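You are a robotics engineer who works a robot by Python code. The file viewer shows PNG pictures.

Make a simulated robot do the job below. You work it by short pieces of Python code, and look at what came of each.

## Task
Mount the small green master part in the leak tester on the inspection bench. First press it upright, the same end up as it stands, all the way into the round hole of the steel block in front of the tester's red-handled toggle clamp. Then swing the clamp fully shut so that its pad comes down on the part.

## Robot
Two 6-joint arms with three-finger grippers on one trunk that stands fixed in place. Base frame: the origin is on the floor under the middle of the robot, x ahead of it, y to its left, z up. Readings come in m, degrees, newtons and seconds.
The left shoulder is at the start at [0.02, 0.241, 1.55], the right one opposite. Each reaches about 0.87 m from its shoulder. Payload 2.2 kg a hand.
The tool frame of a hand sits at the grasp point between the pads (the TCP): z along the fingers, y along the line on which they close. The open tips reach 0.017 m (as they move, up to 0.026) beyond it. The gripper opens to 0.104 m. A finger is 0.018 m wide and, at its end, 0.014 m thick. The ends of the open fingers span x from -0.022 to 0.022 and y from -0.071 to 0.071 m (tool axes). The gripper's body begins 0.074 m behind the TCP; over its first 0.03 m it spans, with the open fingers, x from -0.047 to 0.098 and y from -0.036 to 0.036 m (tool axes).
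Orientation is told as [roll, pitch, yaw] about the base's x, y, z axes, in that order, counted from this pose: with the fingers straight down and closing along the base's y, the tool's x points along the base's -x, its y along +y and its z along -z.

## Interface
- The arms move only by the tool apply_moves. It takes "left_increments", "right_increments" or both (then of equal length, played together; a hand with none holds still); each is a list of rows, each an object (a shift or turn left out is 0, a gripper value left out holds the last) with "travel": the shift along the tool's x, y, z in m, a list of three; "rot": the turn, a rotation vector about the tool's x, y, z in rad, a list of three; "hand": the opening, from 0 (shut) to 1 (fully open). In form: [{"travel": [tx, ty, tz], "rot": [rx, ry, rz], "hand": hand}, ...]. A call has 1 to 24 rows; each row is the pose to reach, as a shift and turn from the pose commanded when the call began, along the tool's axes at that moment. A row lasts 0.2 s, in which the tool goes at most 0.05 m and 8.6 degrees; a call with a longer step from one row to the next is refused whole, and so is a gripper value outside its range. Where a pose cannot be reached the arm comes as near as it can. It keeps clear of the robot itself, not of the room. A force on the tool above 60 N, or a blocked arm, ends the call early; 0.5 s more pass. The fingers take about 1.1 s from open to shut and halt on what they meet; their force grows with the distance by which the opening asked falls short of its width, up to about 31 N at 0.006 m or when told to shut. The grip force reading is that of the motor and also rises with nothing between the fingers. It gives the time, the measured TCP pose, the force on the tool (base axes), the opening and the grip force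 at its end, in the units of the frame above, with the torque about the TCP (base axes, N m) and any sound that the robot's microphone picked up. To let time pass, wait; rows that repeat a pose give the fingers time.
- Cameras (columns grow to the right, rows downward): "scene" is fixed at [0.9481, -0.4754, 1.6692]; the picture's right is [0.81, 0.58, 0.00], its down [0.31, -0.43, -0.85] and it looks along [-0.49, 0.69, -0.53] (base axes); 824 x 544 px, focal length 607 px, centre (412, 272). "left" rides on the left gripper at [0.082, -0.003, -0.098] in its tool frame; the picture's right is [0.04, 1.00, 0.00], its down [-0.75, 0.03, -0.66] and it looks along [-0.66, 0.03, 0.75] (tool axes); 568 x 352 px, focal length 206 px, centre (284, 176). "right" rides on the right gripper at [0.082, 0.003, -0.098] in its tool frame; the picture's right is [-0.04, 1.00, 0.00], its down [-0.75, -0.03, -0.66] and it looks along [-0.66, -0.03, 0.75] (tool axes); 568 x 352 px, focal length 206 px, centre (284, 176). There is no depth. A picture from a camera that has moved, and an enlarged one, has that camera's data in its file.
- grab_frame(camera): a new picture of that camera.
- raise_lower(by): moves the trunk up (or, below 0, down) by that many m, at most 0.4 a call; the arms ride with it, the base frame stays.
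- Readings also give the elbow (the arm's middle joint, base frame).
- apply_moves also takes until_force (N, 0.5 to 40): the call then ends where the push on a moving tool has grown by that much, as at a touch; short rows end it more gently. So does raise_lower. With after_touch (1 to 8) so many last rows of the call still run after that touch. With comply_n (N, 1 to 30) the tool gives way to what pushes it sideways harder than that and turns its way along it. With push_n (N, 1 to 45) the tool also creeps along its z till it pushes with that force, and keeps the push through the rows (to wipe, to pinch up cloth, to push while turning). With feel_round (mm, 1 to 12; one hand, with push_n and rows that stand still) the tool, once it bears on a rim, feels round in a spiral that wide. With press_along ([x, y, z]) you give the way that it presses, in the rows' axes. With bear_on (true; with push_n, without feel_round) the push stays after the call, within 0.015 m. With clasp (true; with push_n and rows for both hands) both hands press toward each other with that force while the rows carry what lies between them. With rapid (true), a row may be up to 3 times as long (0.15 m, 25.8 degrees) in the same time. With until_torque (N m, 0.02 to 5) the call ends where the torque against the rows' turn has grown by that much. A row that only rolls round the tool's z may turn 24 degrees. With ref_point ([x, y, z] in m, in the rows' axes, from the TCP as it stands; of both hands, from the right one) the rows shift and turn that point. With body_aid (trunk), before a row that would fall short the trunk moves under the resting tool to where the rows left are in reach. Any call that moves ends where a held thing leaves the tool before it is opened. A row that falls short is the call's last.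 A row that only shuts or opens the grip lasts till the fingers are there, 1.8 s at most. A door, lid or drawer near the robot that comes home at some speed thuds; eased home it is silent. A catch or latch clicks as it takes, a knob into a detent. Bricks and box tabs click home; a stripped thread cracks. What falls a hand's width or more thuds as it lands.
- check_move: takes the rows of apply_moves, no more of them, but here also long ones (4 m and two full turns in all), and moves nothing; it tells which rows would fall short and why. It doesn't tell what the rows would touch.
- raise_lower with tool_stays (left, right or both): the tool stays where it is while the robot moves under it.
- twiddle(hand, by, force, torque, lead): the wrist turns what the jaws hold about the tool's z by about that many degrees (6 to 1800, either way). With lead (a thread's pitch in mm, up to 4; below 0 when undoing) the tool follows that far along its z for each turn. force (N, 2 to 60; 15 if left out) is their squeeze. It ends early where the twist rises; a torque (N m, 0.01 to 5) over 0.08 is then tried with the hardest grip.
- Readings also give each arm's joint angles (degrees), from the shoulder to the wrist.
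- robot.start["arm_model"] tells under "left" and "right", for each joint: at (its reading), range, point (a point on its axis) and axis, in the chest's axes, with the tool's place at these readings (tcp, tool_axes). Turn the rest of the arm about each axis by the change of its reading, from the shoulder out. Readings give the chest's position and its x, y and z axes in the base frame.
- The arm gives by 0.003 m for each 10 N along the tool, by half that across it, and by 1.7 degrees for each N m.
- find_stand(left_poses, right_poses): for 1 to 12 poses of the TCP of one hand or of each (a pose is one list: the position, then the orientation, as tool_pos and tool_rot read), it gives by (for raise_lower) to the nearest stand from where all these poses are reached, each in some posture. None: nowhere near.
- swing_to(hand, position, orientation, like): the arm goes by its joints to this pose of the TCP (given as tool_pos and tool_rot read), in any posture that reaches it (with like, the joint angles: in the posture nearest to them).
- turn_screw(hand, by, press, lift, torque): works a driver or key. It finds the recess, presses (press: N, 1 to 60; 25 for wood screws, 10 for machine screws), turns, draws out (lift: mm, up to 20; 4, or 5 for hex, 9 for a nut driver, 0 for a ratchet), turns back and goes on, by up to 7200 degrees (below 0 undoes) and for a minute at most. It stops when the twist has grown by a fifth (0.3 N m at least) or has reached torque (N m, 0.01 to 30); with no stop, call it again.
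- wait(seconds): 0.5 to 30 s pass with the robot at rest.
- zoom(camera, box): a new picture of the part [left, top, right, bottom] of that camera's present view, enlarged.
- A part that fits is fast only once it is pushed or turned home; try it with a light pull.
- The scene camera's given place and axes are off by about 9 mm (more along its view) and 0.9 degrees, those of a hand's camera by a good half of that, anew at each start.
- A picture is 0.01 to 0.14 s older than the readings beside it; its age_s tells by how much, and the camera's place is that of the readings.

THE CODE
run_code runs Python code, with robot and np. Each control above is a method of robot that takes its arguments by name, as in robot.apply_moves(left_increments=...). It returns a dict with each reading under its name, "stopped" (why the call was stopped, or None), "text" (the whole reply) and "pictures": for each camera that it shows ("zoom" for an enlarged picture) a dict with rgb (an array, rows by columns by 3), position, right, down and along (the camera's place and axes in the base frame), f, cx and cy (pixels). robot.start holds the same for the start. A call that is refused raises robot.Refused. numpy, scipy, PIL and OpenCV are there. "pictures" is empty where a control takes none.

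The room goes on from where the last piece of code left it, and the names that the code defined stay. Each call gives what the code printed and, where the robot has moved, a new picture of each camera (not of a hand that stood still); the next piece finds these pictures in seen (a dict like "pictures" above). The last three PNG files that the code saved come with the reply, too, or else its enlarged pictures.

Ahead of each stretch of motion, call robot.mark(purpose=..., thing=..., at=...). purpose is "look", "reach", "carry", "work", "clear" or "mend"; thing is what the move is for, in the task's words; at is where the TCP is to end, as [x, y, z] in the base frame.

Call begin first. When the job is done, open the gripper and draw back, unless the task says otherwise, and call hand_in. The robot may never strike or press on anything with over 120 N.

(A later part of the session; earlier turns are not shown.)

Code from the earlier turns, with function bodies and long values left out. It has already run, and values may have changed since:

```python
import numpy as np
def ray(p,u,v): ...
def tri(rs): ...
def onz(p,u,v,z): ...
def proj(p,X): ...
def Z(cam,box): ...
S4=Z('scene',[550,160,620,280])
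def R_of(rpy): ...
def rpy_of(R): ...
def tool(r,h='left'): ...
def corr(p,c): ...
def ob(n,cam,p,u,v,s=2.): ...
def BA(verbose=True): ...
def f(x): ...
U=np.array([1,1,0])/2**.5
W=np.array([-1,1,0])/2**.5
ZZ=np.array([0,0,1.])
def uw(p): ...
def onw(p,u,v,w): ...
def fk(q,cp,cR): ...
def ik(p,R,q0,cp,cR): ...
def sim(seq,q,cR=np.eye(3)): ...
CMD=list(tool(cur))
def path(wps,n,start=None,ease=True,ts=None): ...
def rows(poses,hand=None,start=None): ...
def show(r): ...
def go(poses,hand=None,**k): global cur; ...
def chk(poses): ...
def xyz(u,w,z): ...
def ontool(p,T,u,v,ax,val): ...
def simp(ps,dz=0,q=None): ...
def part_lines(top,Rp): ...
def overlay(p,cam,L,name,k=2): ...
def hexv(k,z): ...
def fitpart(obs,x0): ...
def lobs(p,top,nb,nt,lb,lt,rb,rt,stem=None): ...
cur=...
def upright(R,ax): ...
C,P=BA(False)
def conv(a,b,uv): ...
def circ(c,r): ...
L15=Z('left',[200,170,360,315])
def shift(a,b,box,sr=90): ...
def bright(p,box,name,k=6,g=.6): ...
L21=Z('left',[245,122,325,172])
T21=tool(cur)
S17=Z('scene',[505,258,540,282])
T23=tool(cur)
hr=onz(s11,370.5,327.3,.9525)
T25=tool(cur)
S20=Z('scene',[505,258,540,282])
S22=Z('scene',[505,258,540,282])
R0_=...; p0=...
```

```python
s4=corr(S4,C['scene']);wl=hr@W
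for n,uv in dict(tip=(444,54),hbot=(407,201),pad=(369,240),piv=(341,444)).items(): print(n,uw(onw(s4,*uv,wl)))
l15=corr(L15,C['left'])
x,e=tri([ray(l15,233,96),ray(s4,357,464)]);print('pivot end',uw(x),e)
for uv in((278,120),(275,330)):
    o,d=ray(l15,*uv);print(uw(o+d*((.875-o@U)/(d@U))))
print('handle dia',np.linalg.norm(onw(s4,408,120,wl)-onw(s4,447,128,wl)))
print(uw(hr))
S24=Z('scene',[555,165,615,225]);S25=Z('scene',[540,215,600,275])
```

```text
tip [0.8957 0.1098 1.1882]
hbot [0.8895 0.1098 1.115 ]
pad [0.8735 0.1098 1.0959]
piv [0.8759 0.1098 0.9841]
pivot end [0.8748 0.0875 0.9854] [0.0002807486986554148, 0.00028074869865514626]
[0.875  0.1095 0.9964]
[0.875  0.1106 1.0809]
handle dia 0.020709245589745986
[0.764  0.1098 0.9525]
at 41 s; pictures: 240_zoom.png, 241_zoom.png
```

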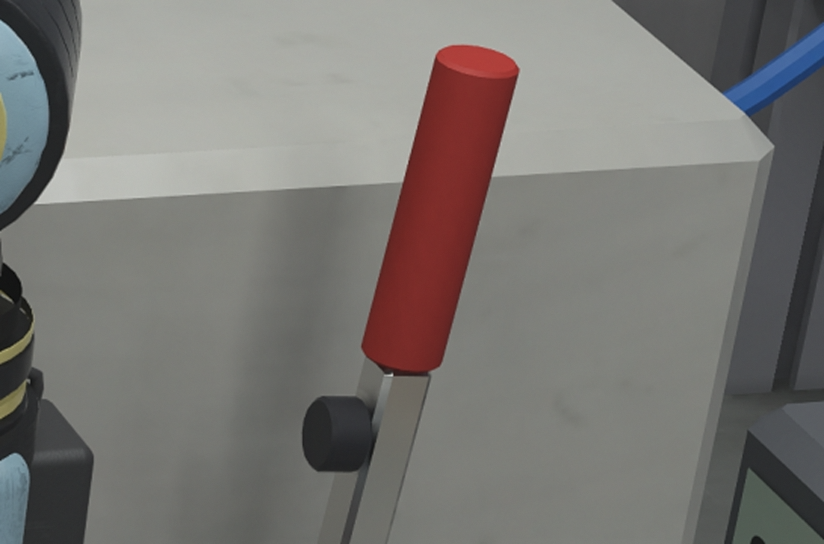

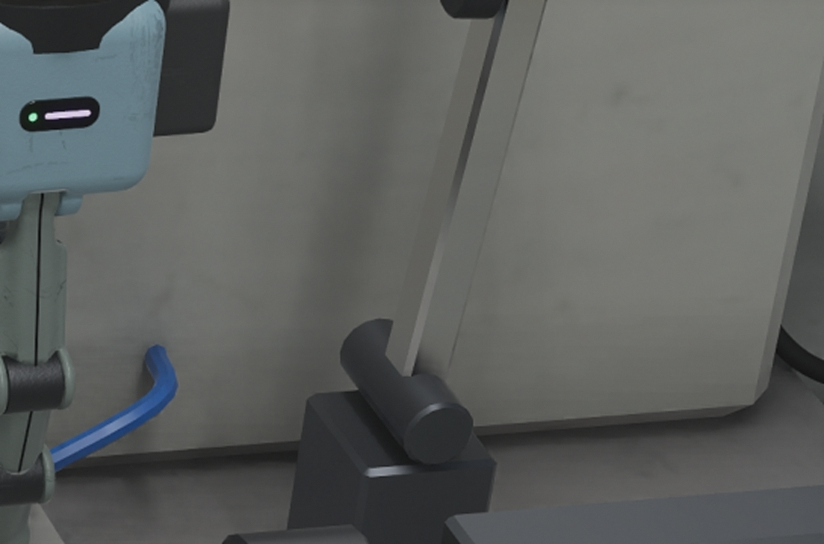

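```python
PV=xyz(.876,.1095,.984);RH=.183;REF=np.array([0,0,.018])
def arc(a,pitch,r=None):
    R=R_of([0,pitch,45]);a=np.radians(a);r=r or RH
    return (PV+r*(-np.cos(a)*U+np.sin(a)*ZZ)-R@REF,R)
p0,R0_=CMD
g,Rg=arc(95.8,-25)
pre=g-Rg@[0,0,.02]-.025*U
st=(p0+[0,0,0],R0_)
ps=path([(p0+[0,0,.045],R_of([0,-2,45])),(xyz(.80,.11,1.145),R_of([0,-19,45])),(pre,Rg)],11,start=st)
chk(ps);q=simp(ps)
A=[arc(a,p) for a,p in zip(np.linspace(95.8,0,9),np.linspace(-25,-45,9))]
chk(ps+A);q=simp(A,q=q)
```

```text
every row is in reach
1.36 [0.466 0.619 0.994] [-0. -1. 45.] [ 33.  46.   0.  60.  37. -99.  23.] 0.0 elbow uw [0.47 0.22 1.17] wrist [0.76 0.11 1.21]
1.36 [0.466 0.619 1.013] [-0. -2. 45.] [  34.   47.    0.   62.   38. -101.   25.] 0.0 elbow uw [0.47 0.22 1.18] wrist [0.76 0.11 1.23]
1.36 [0.466 0.619 1.036] [ 0. -4. 45.] [  33.   48.    0.   66.   39. -103.   27.] 0.0 elbow uw [0.47 0.23 1.18] wrist [0.75 0.11 1.25]
1.36 [0.469 0.622 1.062] [ 0. -7. 45.] [  32.   51.    0.   71.   40. -103.   29.] 0.0 elbow uw [0.47 0.24 1.19] wrist [0.75 0.11 1.27]
1.36 [0.473 0.627 1.09 ] [  0. -11.  45.] [  33.   52.    0.   75.   41. -103.   30.] 0.0 elbow uw [0.47 0.25 1.2 ] wrist [0.74 0.11 1.3 ]
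1.36 [0.48  0.634 1.117] [  0. -15.  45.] [  34.   54.    0.   77.   40. -103.   31.] 0.0 elbow uw [0.47 0.25 1.21] wrist [0.73 0.11 1.32]
1.36 [0.487 0.642 1.141] [  0. -18.  45.] [  36.   54.    0.   78.   38. -102.   30.] 0.0 elbow uw [0.48 0.25 1.21] wrist [0.73 0.11 1.34]
1.36 [0.495 0.651 1.162] [  0. -21.  45.] [  39.   54.    0.   77.   36. -102.   28.] 0.0 elbow uw [0.48 0.24 1.22] wrist [0.74 0.11 1.36]
1.36 [0.506 0.662 1.178] [  0. -22.  45.] [  43.   52.    0.   73.   32. -102.   25.] 0.0 elbow uw [0.49 0.23 1.23] wrist [0.75 0.11 1.37]
1.36 [0.517 0.673 1.191] [  0. -24.  45.] [  48.   51.    0.   70.   29. -101.   22.] 0.0 elbow uw [0.5  0.22 1.23] wrist [0.76 0.11 1.39]
1.36 [0.526 0.681 1.201] [  0. -25.  45.] [  51.   50.    0.   67.   26. -100.   20.] 0.0 elbow uw [0.5  0.21 1.24] wrist [0.76 0.11 1.39]
left hand would fall short: row 17 (row 17: the arm can't take that pose from this posture; short by 0.01 m and 1.0 degrees; another posture of the arm reaches the last pose; with body_aid the robot looks for a place from which the rows are in reach)
1.36 [0.55  0.705 1.182] [  0. -25.  45.] [ 58.  46.   0.  53.  19. -93.  14.] 0.0 elbow uw [0.51 0.18 1.26] wrist [0.8  0.11 1.37]
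1.36 [0.522 0.677 1.182] [  0. -27.  45.] [ 44.  52.   0.  72.  29. -96.  24.] 0.0 elbow uw [0.49 0.23 1.23] wrist [0.75 0.11 1.37]
1.36 [0.495 0.65  1.173] [  0. -30.  45.] [ 31.  59.   0.  86.  38. -95.  36.] 0.0 elbow uw [0.47 0.28 1.22] wrist [0.7  0.11 1.36]
1.36 [0.47  0.625 1.157] [  0. -32.  45.] [ 17.  67.   0.  97.  45. -88.  48.] 0.0 elbow uw [0.45 0.33 1.24] wrist [0.66 0.11 1.34]
1.36 [0.448 0.603 1.135] [  0. -35.  45.] [  0.  80.   0. 106.  49. -76.  64.] 0.0 elbow uw [0.44 0.37 1.3 ] wrist [0.62 0.11 1.31]
1.36 [0.429 0.584 1.106] [  0. -38.  45.] [-14.  90.   0. 112.  46. -66.  81.] 0.0042 elbow uw [0.45 0.38 1.35] wrist [0.59 0.1  1.27]
1.36 [0.416 0.57  1.072] [  0. -40.  45.] [-22.  90.   0. 116.  37. -64.  90.] 0.0036 elbow uw [0.44 0.38 1.35] wrist [0.56 0.1  1.23]
1.36 [0.407 0.562 1.035] [  0. -42.  45.] [-21.  76.   0. 117.  25. -68.  85.] 0.0 elbow uw [0.42 0.39 1.27] wrist [0.54 0.11 1.19]
1.36 [0.404 0.558 0.997] [  0. -45.  45.] [-18.  63.   0. 114.  14. -69.  78.] 0.0 elbow uw [0.38 0.39 1.2 ] wrist [0.53 0.11 1.15]
at 41 s; pictures: scene
```

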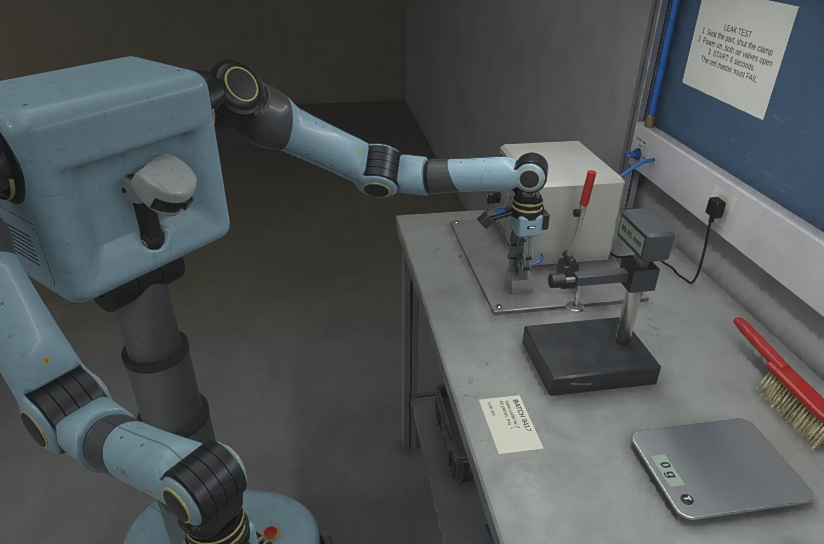

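```python
PI=-22
g,Rg=arc(95.8,PI)
pre=g-.03*U+[0,0,.002]
A=[arc(a,PI) for a in np.linspace(95.8,0,9)]
p0,R0_=CMD
R0c=R_of([-.2,0,45])
ps=path([(p0+[0,0,.045],R_of([0,-2,45])),(xyz(.80,.11,1.14),R_of([0,-17,45])),(pre,Rg)],10,start=(p0,R0c))
chk(ps+A);simp(A)
CMD[:]=[p0-[0,0,.0160],R0c]   # the command stands about 16 mm below the loaded tool
robot.mark(purpose='clear',thing='green master part',at=p0.tolist())
go([(p0-[0,0,.008],R0c),(p0-[0,0,.0015],R0c),(p0-[0,0,.0015],R0c)],hand=[None,None,.32])
if cur['left_gripper_width']>.028:
    robot.mark(purpose='reach',thing='red handle of the toggle clamp',at=g.tolist())
    go(ps,hand=[.36,.40,.44]+[None]*7)
L26=Z('left',[190,60,380,215]);T26=tool(cur);S26=Z('scene',[505,258,540,282]);S27=Z('scene',[540,140,620,225])
```

```text
every row is in reach
1.36 [0.55  0.705 1.183] [ -0. -22.  45.] [ 62.  45.   0.  48.  17. -94.  12.] 0.0 elbow uw [0.51 0.17 1.27] wrist [0.81 0.11 1.38]
1.36 [0.523 0.678 1.183] [ -0. -22.  45.] [  50.   49.    0.   65.   26. -100.   20.] 0.0 elbow uw [0.5  0.2  1.24] wrist [0.77 0.11 1.38]
1.36 [0.497 0.652 1.175] [ -0. -22.  45.] [  40.   54.    0.   77.   35. -103.   29.] 0.0 elbow uw [0.49 0.24 1.22] wrist [0.73 0.11 1.37]
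1.36 [0.472 0.627 1.159] [ -0. -22.  45.] [  29.   60.    0.   88.   44. -101.   38.] 0.0 elbow uw [0.47 0.29 1.22] wrist [0.7  0.11 1.36]
1.36 [0.45  0.605 1.136] [ -0. -22.  45.] [ 19.  66.   0.  96.  51. -96.  47.] 0.0 elbow uw [0.45 0.32 1.23] wrist [0.67 0.11 1.33]
1.36 [0.432 0.587 1.108] [ -0. -22.  45.] [  8.  71.   0. 101.  55. -88.  55.] 0.0 elbow uw [0.44 0.35 1.25] wrist [0.64 0.11 1.3 ]
1.36 [0.419 0.574 1.075] [ -0. -22.  45.] [ -0.  73.   0. 105.  55. -82.  60.] 0.0 elbow uw [0.43 0.37 1.26] wrist [0.62 0.11 1.27]
1.36 [0.411 0.566 1.039] [ -0. -22.  45.] [ -4.  70.   0. 105.  51. -80.  61.] 0.0 elbow uw [0.43 0.37 1.24] wrist [0.61 0.11 1.24]
1.36 [0.408 0.563 1.001] [ -0. -22.  45.] [ -5.  64.   0. 103.  45. -79.  59.] 0.0 elbow uw [0.41 0.36 1.21] wrist [0.61 0.11 1.2 ]
time_s: 42.4
left_tool_pos: [0.4643, 0.6188, 0.9774]
left_tool_rot: [-0.3, -0.1, 45.4]
left_contact_force: [0.5, -0.1, 0.6]
left_wrist_torque: [0.02, 0.04, 0.01]
left_gripper_width: 0.0329
left_grip_force: 0.0
left_joint angles: [32.3, 45.4, 0.0, 59.3, 38.0, -98.3, 23.9]
left_elbow: [0.1738, 0.4841, 1.167]
left joints allow a turn about the tool's z of: [190.0, -140.0]
trunk travel left (down, up): [-0.55, 0.192]
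chest position: [0.0026, 0.0, 1.3566]
chest axes: [[0.9999, -0.0001, -0.0105], [0.0001, 1.0, -0.0001], [0.0105, 0.0001, 0.9999]]
aim [0.4661 0.6192 0.9785] [-0.2  0.  45. ]
time_s: 44.7
left_tool_pos: [0.5306, 0.6821, 1.1836]
left_tool_rot: [0.0, -21.4, 44.8]
left_contact_force: [-0.3, -0.4, -0.1]
left_wrist_torque: [0.01, 0.03, 0.01]
left_gripper_width: 0.0463
left_grip_force: 0.1
left_joint angles: [52.7, 48.5, 0.0, 62.7, 24.7, -100.7, 18.3]
left_elbow: [0.2204, 0.4978, 1.2379]
left joints allow a turn about the tool's z of: [190.0, -150.0]
trunk travel left (down, up): [-0.55, 0.192]
chest position: [0.0029, 0.0001, 1.3567]
chest axes: [[0.9999, 0.0001, -0.0107], [-0.0001, 1.0, -0.0001], [0.0107, 0.0001, 0.9999]]
aim [0.5291 0.6839 1.1848] [ -0. -22.  45.]
at 45 s; pictures: scene, left, 248_zoom.png, 249_zoom.png, 250_zoom.png
```

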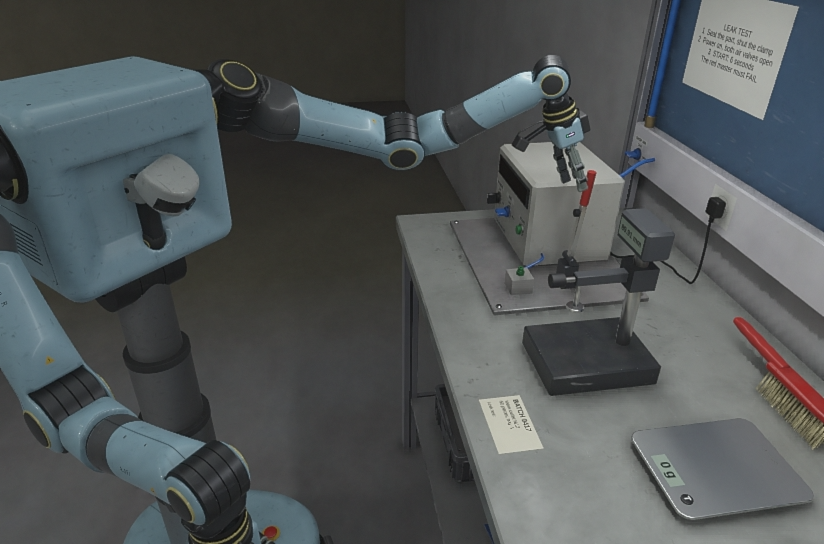

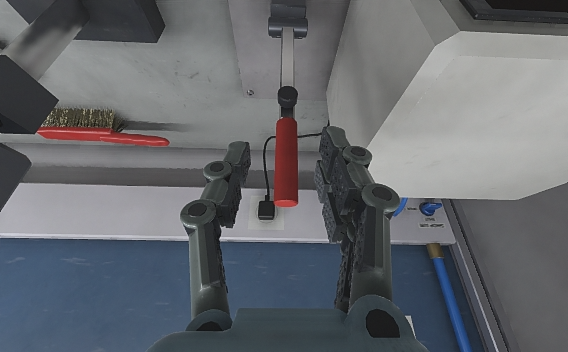

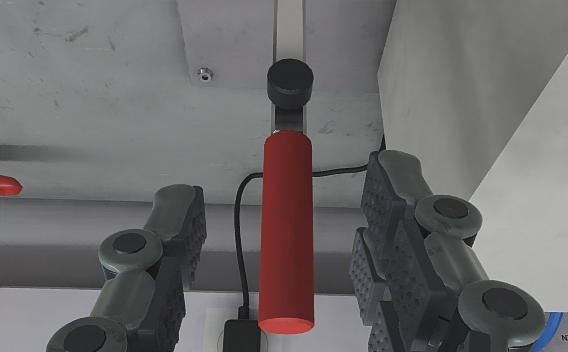

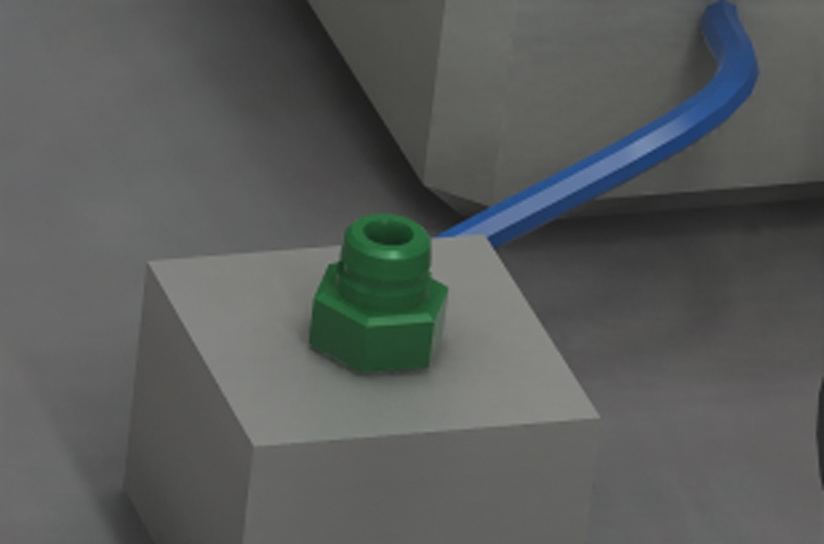

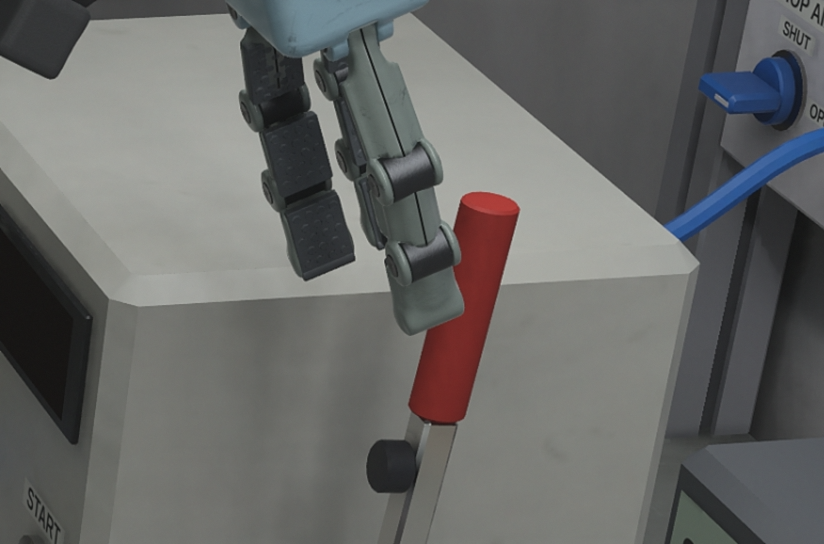

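```python
l26=corr(L26,C['left']);s27=corr(S27,C['scene'])
res={}
for n,a,b in(('tip',(286,326),(490,203)),('hb',(288.5,140),(438,411)),('f1',(370,152),(305,280)),('f2',(361,200),(353,261))):
    x,e=tri([ray(l26,*a),ray(s27,*b)]);res[n]=x;print(n,uw(x),T26[1].T@(x-T26[0]),e[0])
x,e=tri([ray(corr(seen['left'],C['left']),268.5,31),ray(s4,357,464)]);print('pivot end',uw(x),e)
```

```text
tip [0.8956 0.1091 1.1893] [-0.0376  0.0021  0.0086] 0.0003314013432950026
hb [0.8888 0.1092 1.1147] [-0.004   0.0022  0.0756] 0.0010909229890385173
f1 [0.8454 0.13   1.1566] [0.0212 0.0229 0.0206] 8.371016602646282e-06
f2 [0.8611 0.1301 1.162 ] [0.0046 0.023  0.0214] 0.0003482609685688092
pivot end [0.8764 0.087  0.9866] [0.001809528567484586, 0.0018095285674845597]
at 45 s; pictures: none, as the robot has not moved
```

```python
p0,R0_=CMD
t=p0+R0_@[-.0272,.0017,.016]
robot.mark(purpose='reach',thing='red handle of the toggle clamp',at=t.tolist())
go(path([(t,R0_)],4)+[(t,R0_)],hand=[None,.38,.32,.28,.172])
L27=Z('left',[190,60,380,215]);T27=tool(cur);S28=Z('scene',[540,140,620,225])
print(uw(T27[0]+T27[1]@REF))
```

```text
time_s: 47.2
left_tool_pos: [0.5521, 0.7079, 1.18]
left_tool_rot: [-0.1, -21.8, 44.8]
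left_contact_force: [-0.3, 1.6, -1.5]
left_wrist_torque: [-0.01, -0.04, 0.0]
left_gripper_width: 0.02
left_grip_force: 9.2
left_joint angles: [61.0, 45.7, 0.0, 49.3, 18.0, -94.5, 12.2]
left_elbow: [0.2468, 0.4844, 1.2669]
left joints allow a turn about the tool's z of: [180.0, -160.0]
trunk travel left (down, up): [-0.55, 0.192]
chest position: [0.0029, 0.0005, 1.3567]
chest axes: [[0.9999, 0.0, -0.0107], [0.0, 1.0, -0.0004], [0.0107, 0.0004, 0.9999]]
aim [0.5515 0.7053 1.1786] [  0.  -21.4  44.8]
[0.8976 0.1101 1.1633]
at 47 s; pictures: scene, left, 253_zoom.png, 254_zoom.png
```

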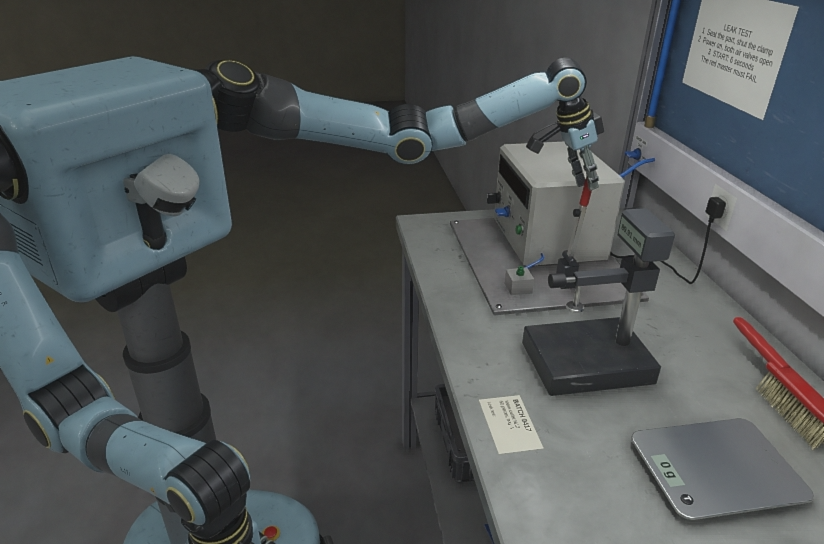

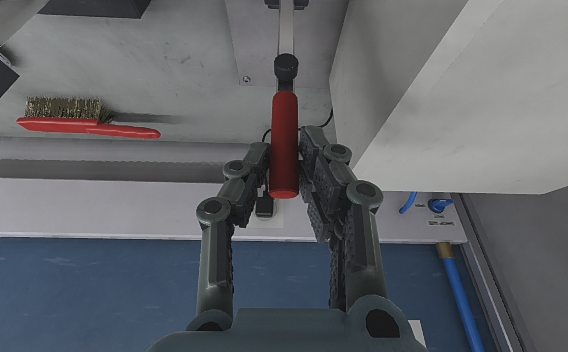

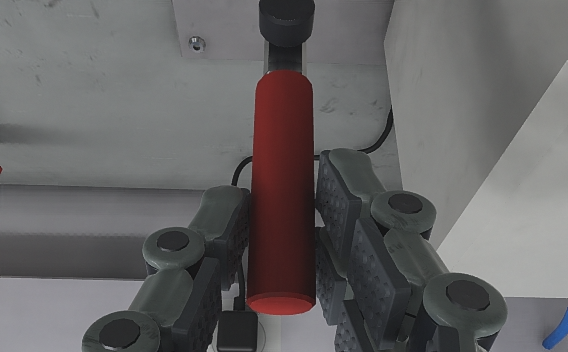

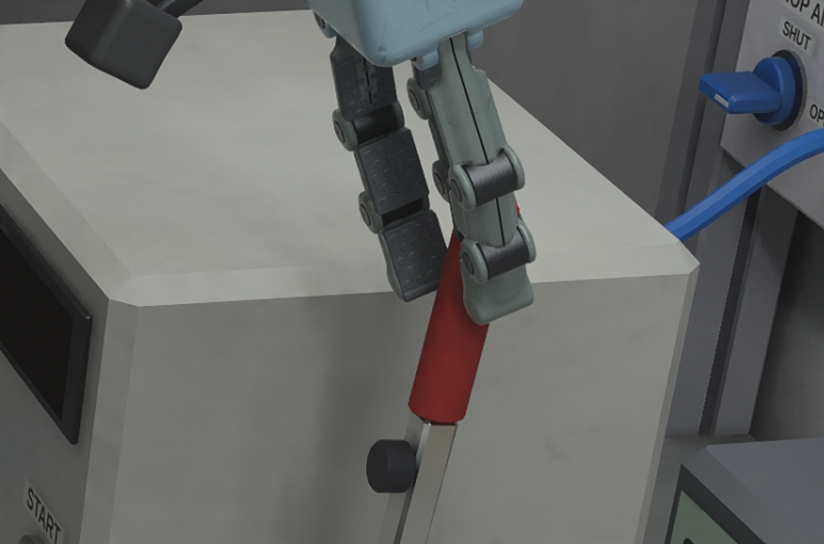

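```python
PV=xyz(.877,.1098,.983)
v=uw(T27[0]+T27[1]@REF-PV);RH=float(np.hypot(v[0],v[2]));a0=np.degrees(np.arctan2(v[2],-v[0]));print(RH,a0)
robot.mark(purpose='work',thing='toggle clamp',at=arc(0,PI)[0].tolist())
tt=np.arange(1,11)/10;tt=.6*tt+.4*(3*tt**2-2*tt**3)
go([arc(a0+(48-a0)*t,PI,RH-.002*t) for t in tt])
L28=Z('left',[190,60,380,215]);T28=tool(cur);S29=Z('scene',[480,160,600,290])
```

```text
0.18146479563123621 96.53070093220595
time_s: 49.6
left_tool_pos: [0.4528, 0.6075, 1.1326]
left_tool_rot: [0.1, -22.2, 44.9]
left_contact_force: [2.8, 3.5, 0.2]
left_wrist_torque: [0.04, -0.07, -0.02]
left_gripper_width: 0.0197
left_grip_force: 8.1
left_joint angles: [17.1, 66.9, 0.0, 96.9, 51.5, -94.6, 48.0]
left_elbow: [0.0911, 0.5579, 1.2389]
left joints allow a turn about the tool's z of: [220.0, -120.0]
trunk travel left (down, up): [-0.55, 0.192]
chest position: [0.0048, 0.0016, 1.3571]
chest axes: [[0.9999, -0.0001, -0.011], [0.0001, 1.0, -0.0009], [0.011, 0.0009, 0.9999]]
aim [0.4528 0.6081 1.1331] [ -0. -22.  45.]
at 50 s; pictures: scene, left, 257_zoom.png, 258_zoom.png
```

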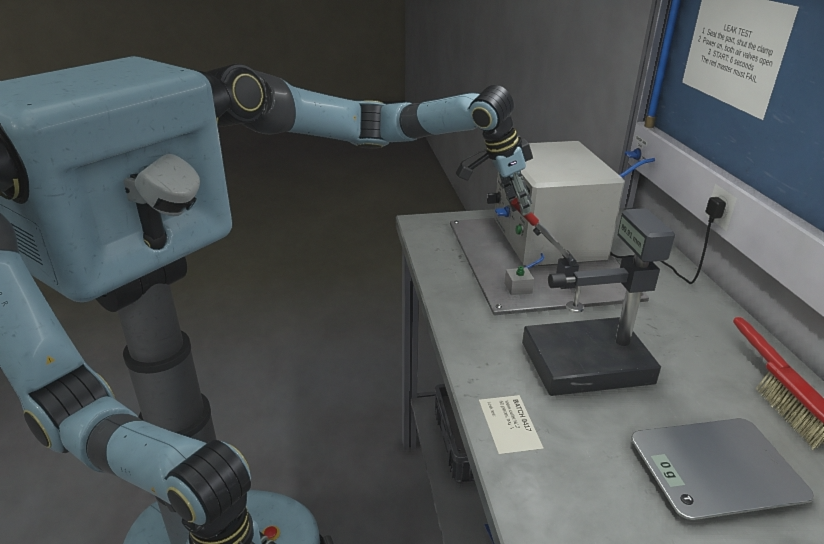

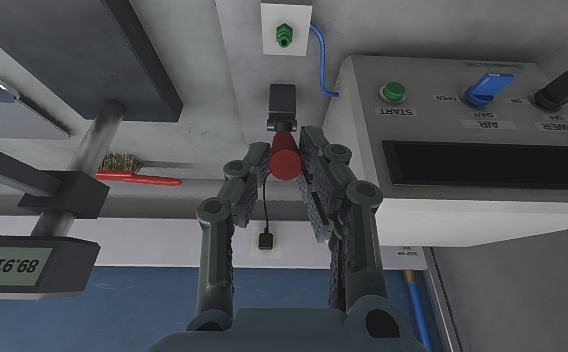

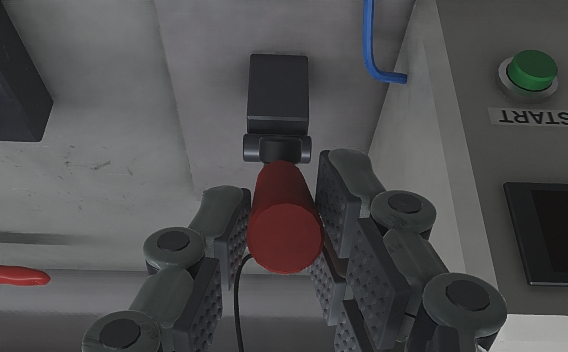

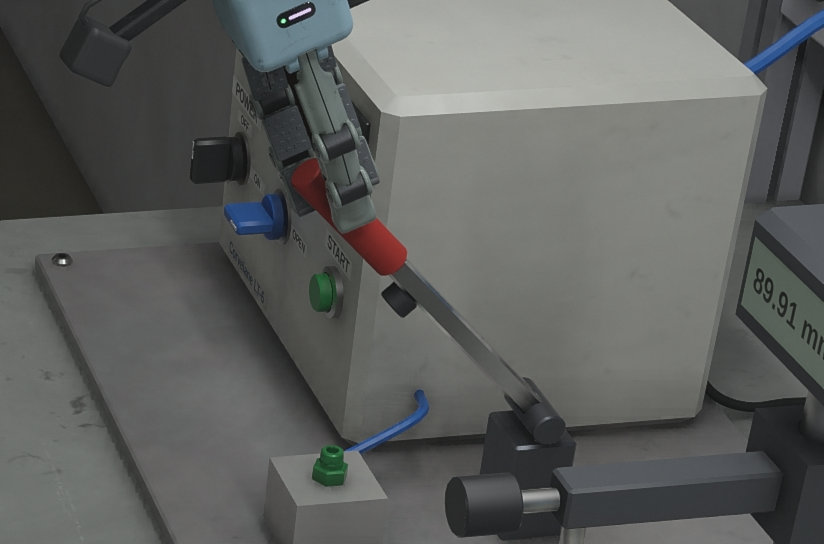

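```python
x,e=tri([ray(corr(L28,C['left']),285,238),ray(corr(S29,C['scene']),305,174)]);v=uw(x-PV);print(uw(x),np.degrees(np.arctan2(v[2]-.002,-v[0])),T28[1].T@(x-T28[0]))
tt=np.arange(1,9)/8;tt=.6*tt+.4*(3*tt**2-2*tt**3)
go([arc(48+(12-48)*t,PI,RH-.002-.003*t) for t in tt])
L29=Z('left',[190,60,380,215]);T29=tool(cur);S30=Z('scene',[465,220,585,305])
```

```text
[0.7339 0.1097 1.1331] 45.98551292125585 [ 0.0145  0.0003 -0.0064]
time_s: 51.7
left_tool_pos: [0.4153, 0.5699, 1.0365]
left_tool_rot: [0.0, -21.9, 44.9]
left_contact_force: [3.1, 2.1, -0.2]
left_wrist_torque: [0.03, -0.09, -0.04]
left_gripper_width: 0.0197
left_grip_force: 7.9
left_joint angles: [-4.1, 70.8, 0.0, 105.4, 51.1, -79.5, 61.1]
left_elbow: [0.0417, 0.5672, 1.2433]
left joints allow a turn about the tool's z of: [230.0, -110.0]
trunk travel left (down, up): [-0.55, 0.192]
chest position: [0.004, 0.0002, 1.3566]
chest axes: [[0.9999, -0.0001, -0.0108], [0.0001, 1.0, -0.0004], [0.0108, 0.0004, 0.9999]]
aim [0.4157 0.571  1.0364] [ -0. -22.  45.]
at 52 s; pictures: scene, left, 261_zoom.png, 262_zoom.png
```

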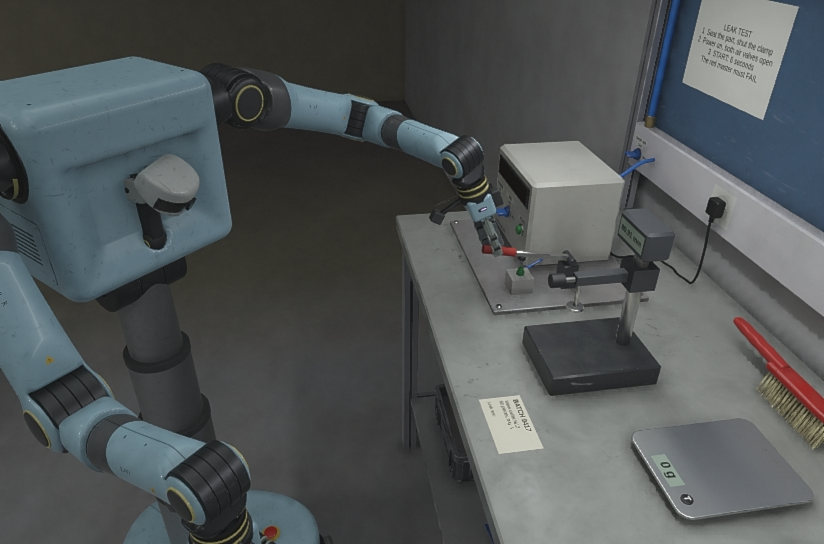

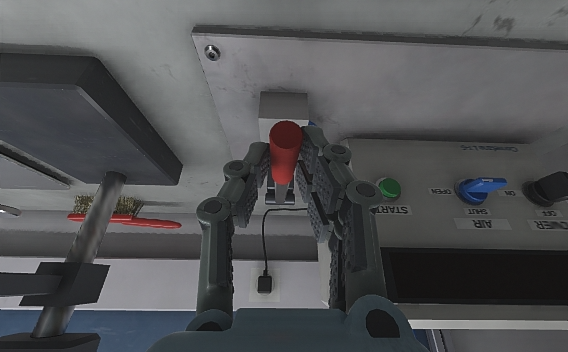

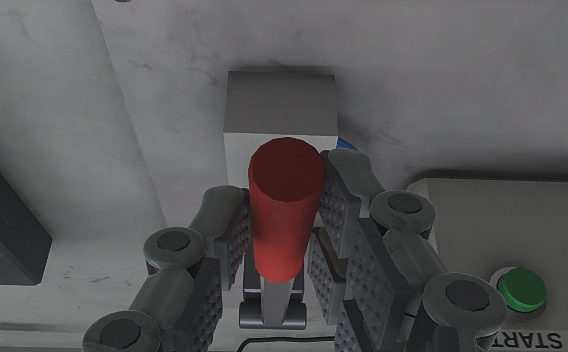

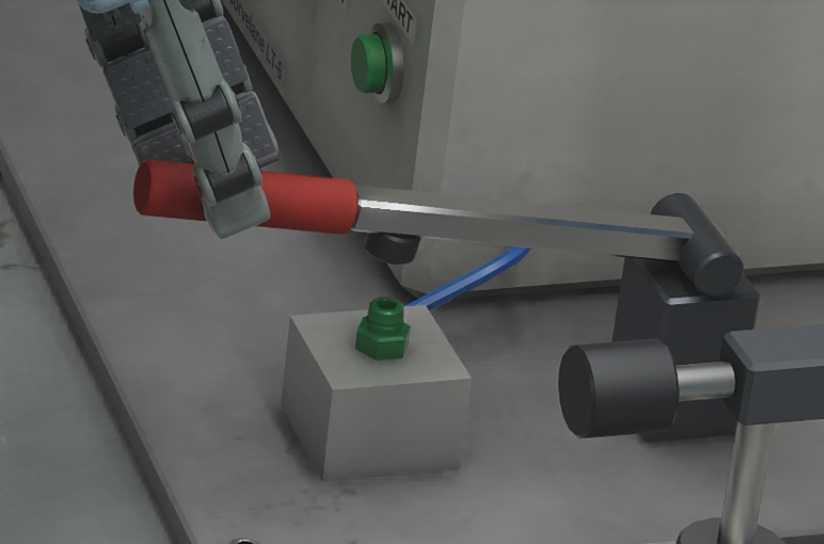

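```python
def lever_angle(S,uv):
    v=uw(onw(corr(S,C['scene']),*uv,wl))-[.875,0,.9854];return np.degrees(np.arctan2(v[2],-v[0])),np.hypot(v[0],v[2])
print(lever_angle(S30,(143,187)))
R2h=RH-.0055
ps=[arc(12,PI,RH-.005)]+[arc(a,PI-(12-a),R2h) for a in(10.5,9,7.5,6,4.5,3,2,1,0,-1,-2,-3,-4)]
CMD[:]=arc(12,PI,RH-.005)
chk(ps)
go(ps,hand=.11,until_force=18)
T30=tool(cur);S31=Z('scene',[465,220,585,305]);S32=Z('scene',[505,255,540,280])
```

```text
(np.float64(10.955692938857508), np.float64(0.2053187691022895))
every row is in reach
time_s: 54.0
left_tool_pos: [0.4098, 0.5658, 1.0047]
left_tool_rot: [-0.1, -29.0, 44.6]
left_contact_force: [4.2, -2.2, -6.0]
left_wrist_torque: [-0.06, 0.01, -0.05]
left_gripper_width: 0.0197
left_grip_force: 30.9
left_joint angles: [-11.2, 68.6, 0.0, 108.6, 39.4, -72.7, 67.2]
left_elbow: [0.0291, 0.562, 1.2275]
left joints allow a turn about the tool's z of: [240.0, -100.0]
trunk travel left (down, up): [-0.549, 0.193]
chest position: [0.0034, 0.0005, 1.3562]
chest axes: [[0.9999, -0.0001, -0.0115], [0.0001, 1.0, -0.0006], [0.0115, 0.0006, 0.9999]]
heard: click
stopped in row 8 (left hand): the force on the tool changed by as much as was asked; the commanded pose now lies on the row's line, as far along as the tool got
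aim [0.4105 0.5658 0.9849] [  0. -38.  45.]
at 54 s; pictures: scene, left, 266_zoom.png, 267_zoom.png
```

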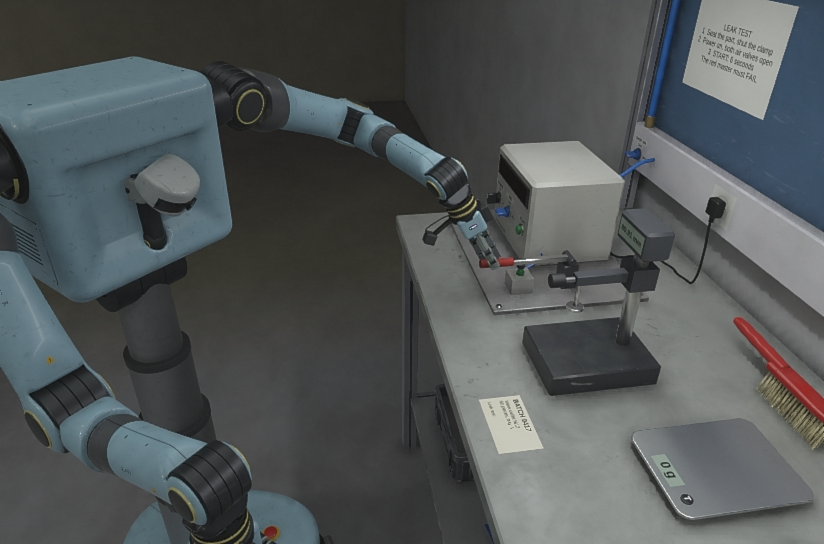

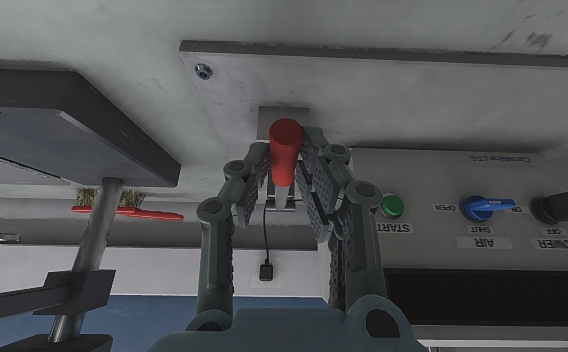

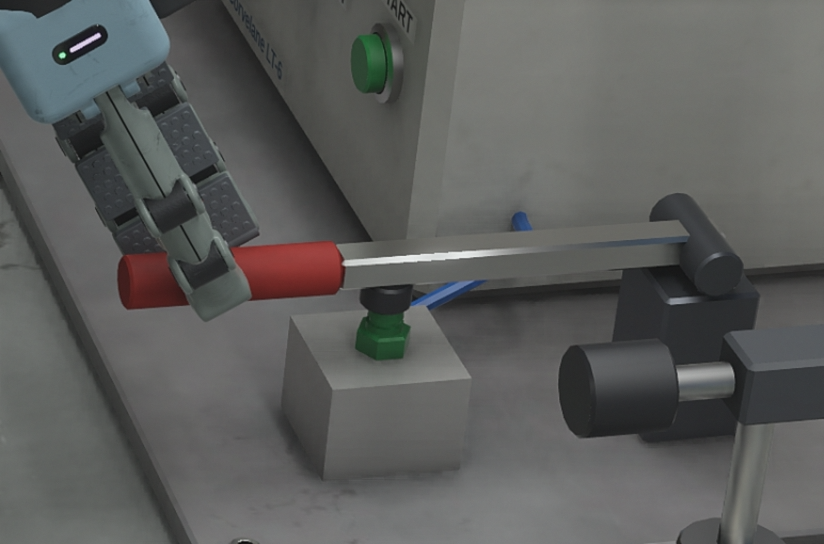

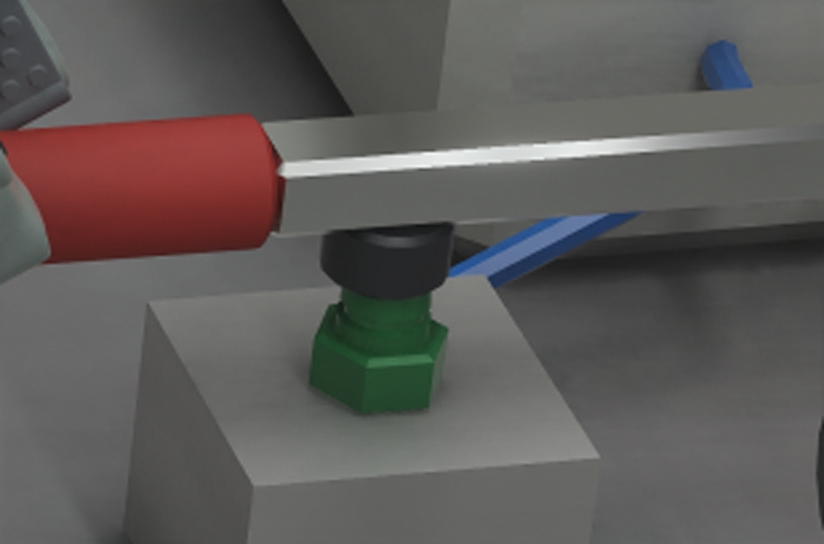

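```python
print(lever_angle(S31,(126,283)))
p0,R0_=CMD
robot.mark(purpose='work',thing='toggle clamp',at=(p0-[0,0,.002]).tolist())
go([(p0+[0,0,-z]+.0006*(U-W)*min(1,z/.004),R0_) for z in(.003,.006,.009,.009,.009)])
S33=Z('scene',[465,220,585,305]);S34=Z('scene',[505,255,540,280])
print(shift(S32,S34,(200,110,470,280),30))
```

```text
(np.float64(0.4705502002195561), np.float64(0.20511461270725487))
time_s: 55.0
left_tool_pos: [0.4096, 0.5655, 1.0042]
left_tool_rot: [0.0, -29.7, 44.6]
left_contact_force: [-0.3, 2.9, 8.4]
left_mean force: [0.06, 2.4, 7.43]
left_wrist_torque: [0.03, -0.1, -0.04]
left_gripper_width: 0.0197
left_grip_force: 30.9
left_joint angles: [-10.7, 67.4, 0.0, 108.5, 38.0, -73.1, 66.7]
left_elbow: [0.0262, 0.5563, 1.2211]
left joints allow a turn about the tool's z of: [230.0, -100.0]
trunk travel left (down, up): [-0.549, 0.193]
chest position: [0.004, -0.0009, 1.3572]
chest axes: [[0.9999, 0.0003, -0.01], [-0.0003, 1.0, 0.0001], [0.01, -0.0001, 0.9999]]
aim [0.4106 0.5658 0.9957] [ -0.1 -29.   44.6]
(array([-0.25,  1.25]), 0.9948149919509888)
at 55 s; pictures: scene, 270_zoom.png, 271_zoom.png
```

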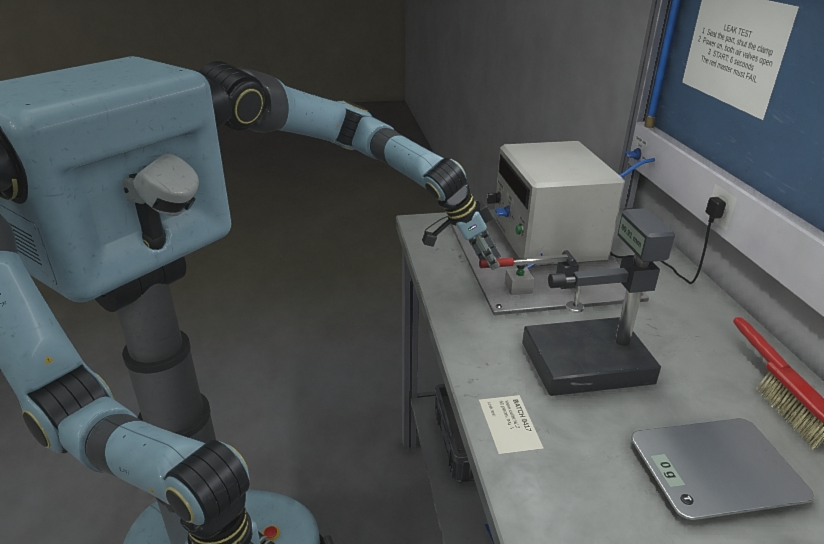

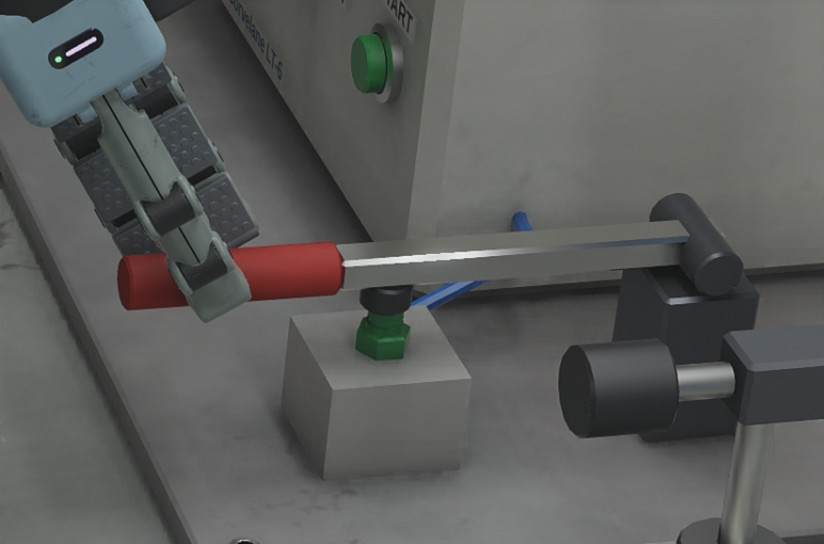

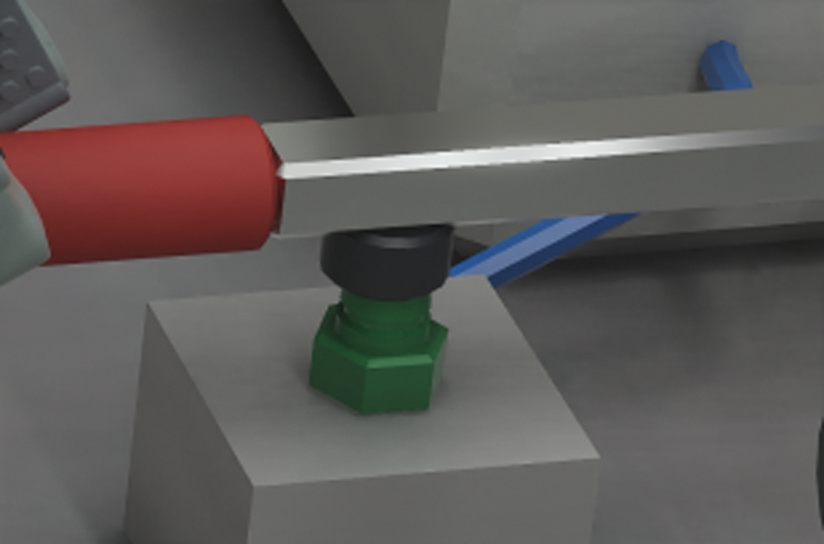

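```python
p0,R0_=CMD
e=xyz(.665,.10,1.135)
robot.mark(purpose='clear',thing='toggle clamp',at=e.tolist())
p1=p0+[0,0,.003]
ps=[(p1,R0_),(p1,R0_)]+path([(p0+[0,0,.05]-.003*U,R_of([0,-22,45])),(e,R_of([0,-10,45]))],7,start=(p1,R0_))
c=robot.check_move(left_increments=rows(ps))['text'];print(c)
if 'every row' in c:
    go(ps,hand=[None,.42,.5,.62,.75,.88,1,1,1])
    S35=Z('scene',[465,190,625,320]);S36=Z('scene',[505,255,540,280]);print(shift(S34,S36,(200,110,470,280),30),shift(S34,S36,(300,300,460,420),30))
```

```text
every row is in reach
time_s: 57.6
left_tool_pos: [0.3995, 0.5411, 1.132]
left_tool_rot: [0.2, -9.6, 45.0]
left_contact_force: [-0.4, 0.2, -1.0]
left_wrist_torque: [0.02, -0.03, -0.03]
left_gripper_width: 0.1043
left_grip_force: 0.1
left_joint angles: [11.9, 72.8, 0.0, 105.6, 67.8, -100.8, 58.6]
left_elbow: [0.0712, 0.5684, 1.2702]
left joints allow a turn about the tool's z of: [230.0, -110.0]
trunk travel left (down, up): [-0.549, 0.193]
chest position: [0.0041, 0.0002, 1.3566]
chest axes: [[0.9999, 0.0, -0.0105], [0.0, 1.0, -0.0002], [0.0105, 0.0002, 0.9999]]
aim [0.3995 0.5409 1.135 ] [  0. -10.  45.]
(array([ 0.25, -1.5 ]), 0.9941075444221497) (array([ 0. , -0.5]), 0.9971683621406555)
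at 58 s; pictures: scene, left, 275_zoom.png, 276_zoom.png
```

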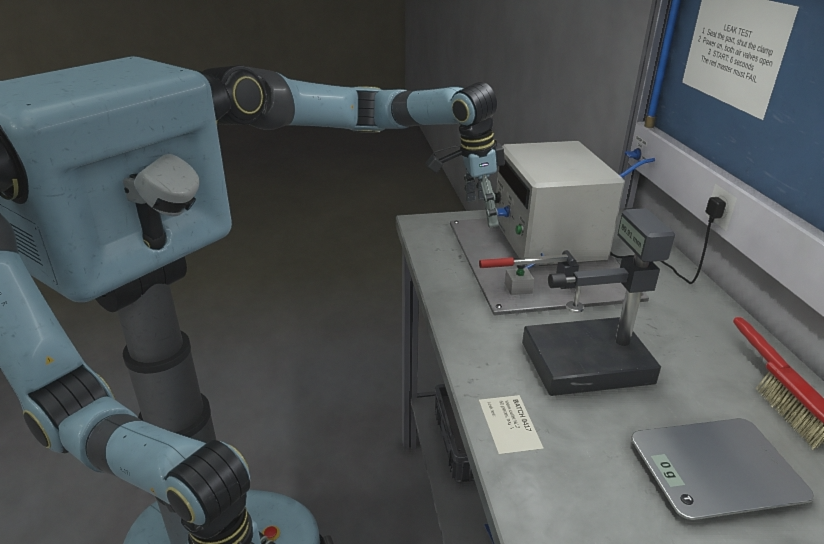

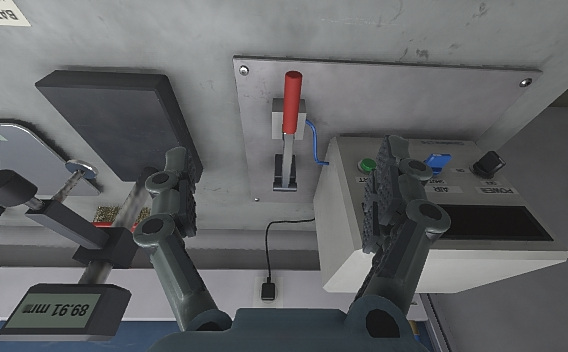

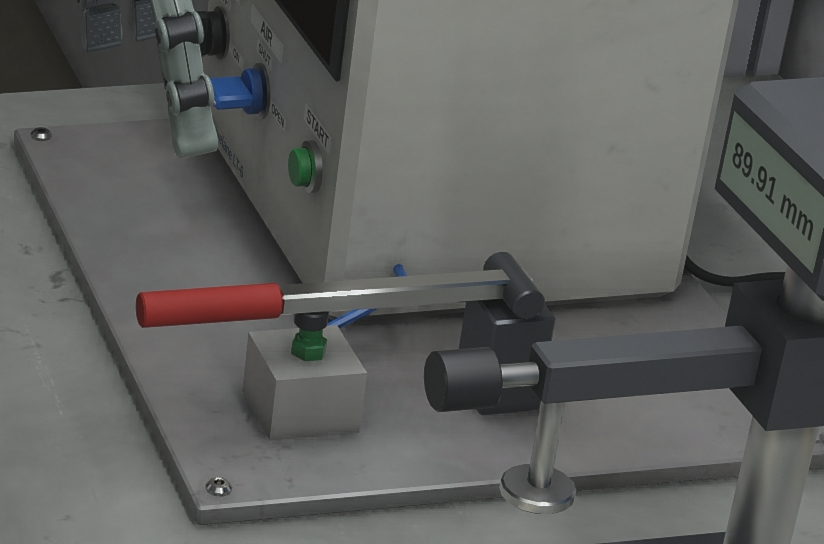

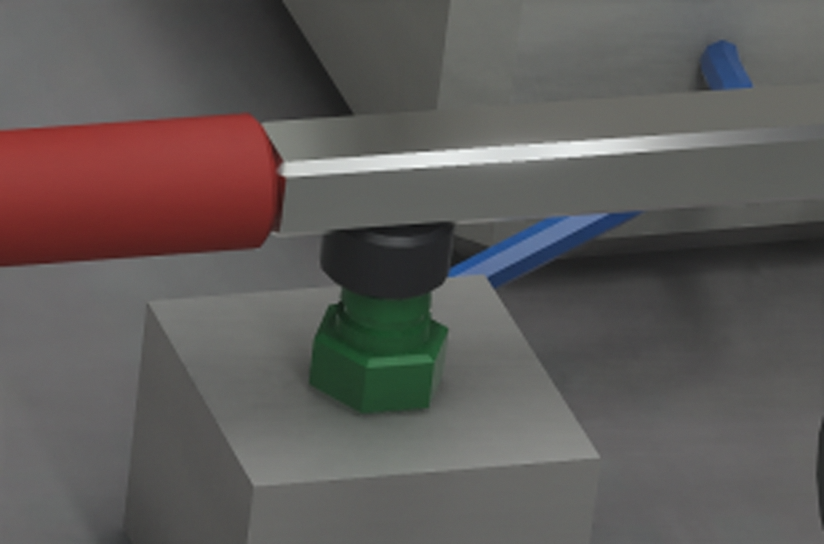

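Request:
hand_in()

```text
Handed in.
```

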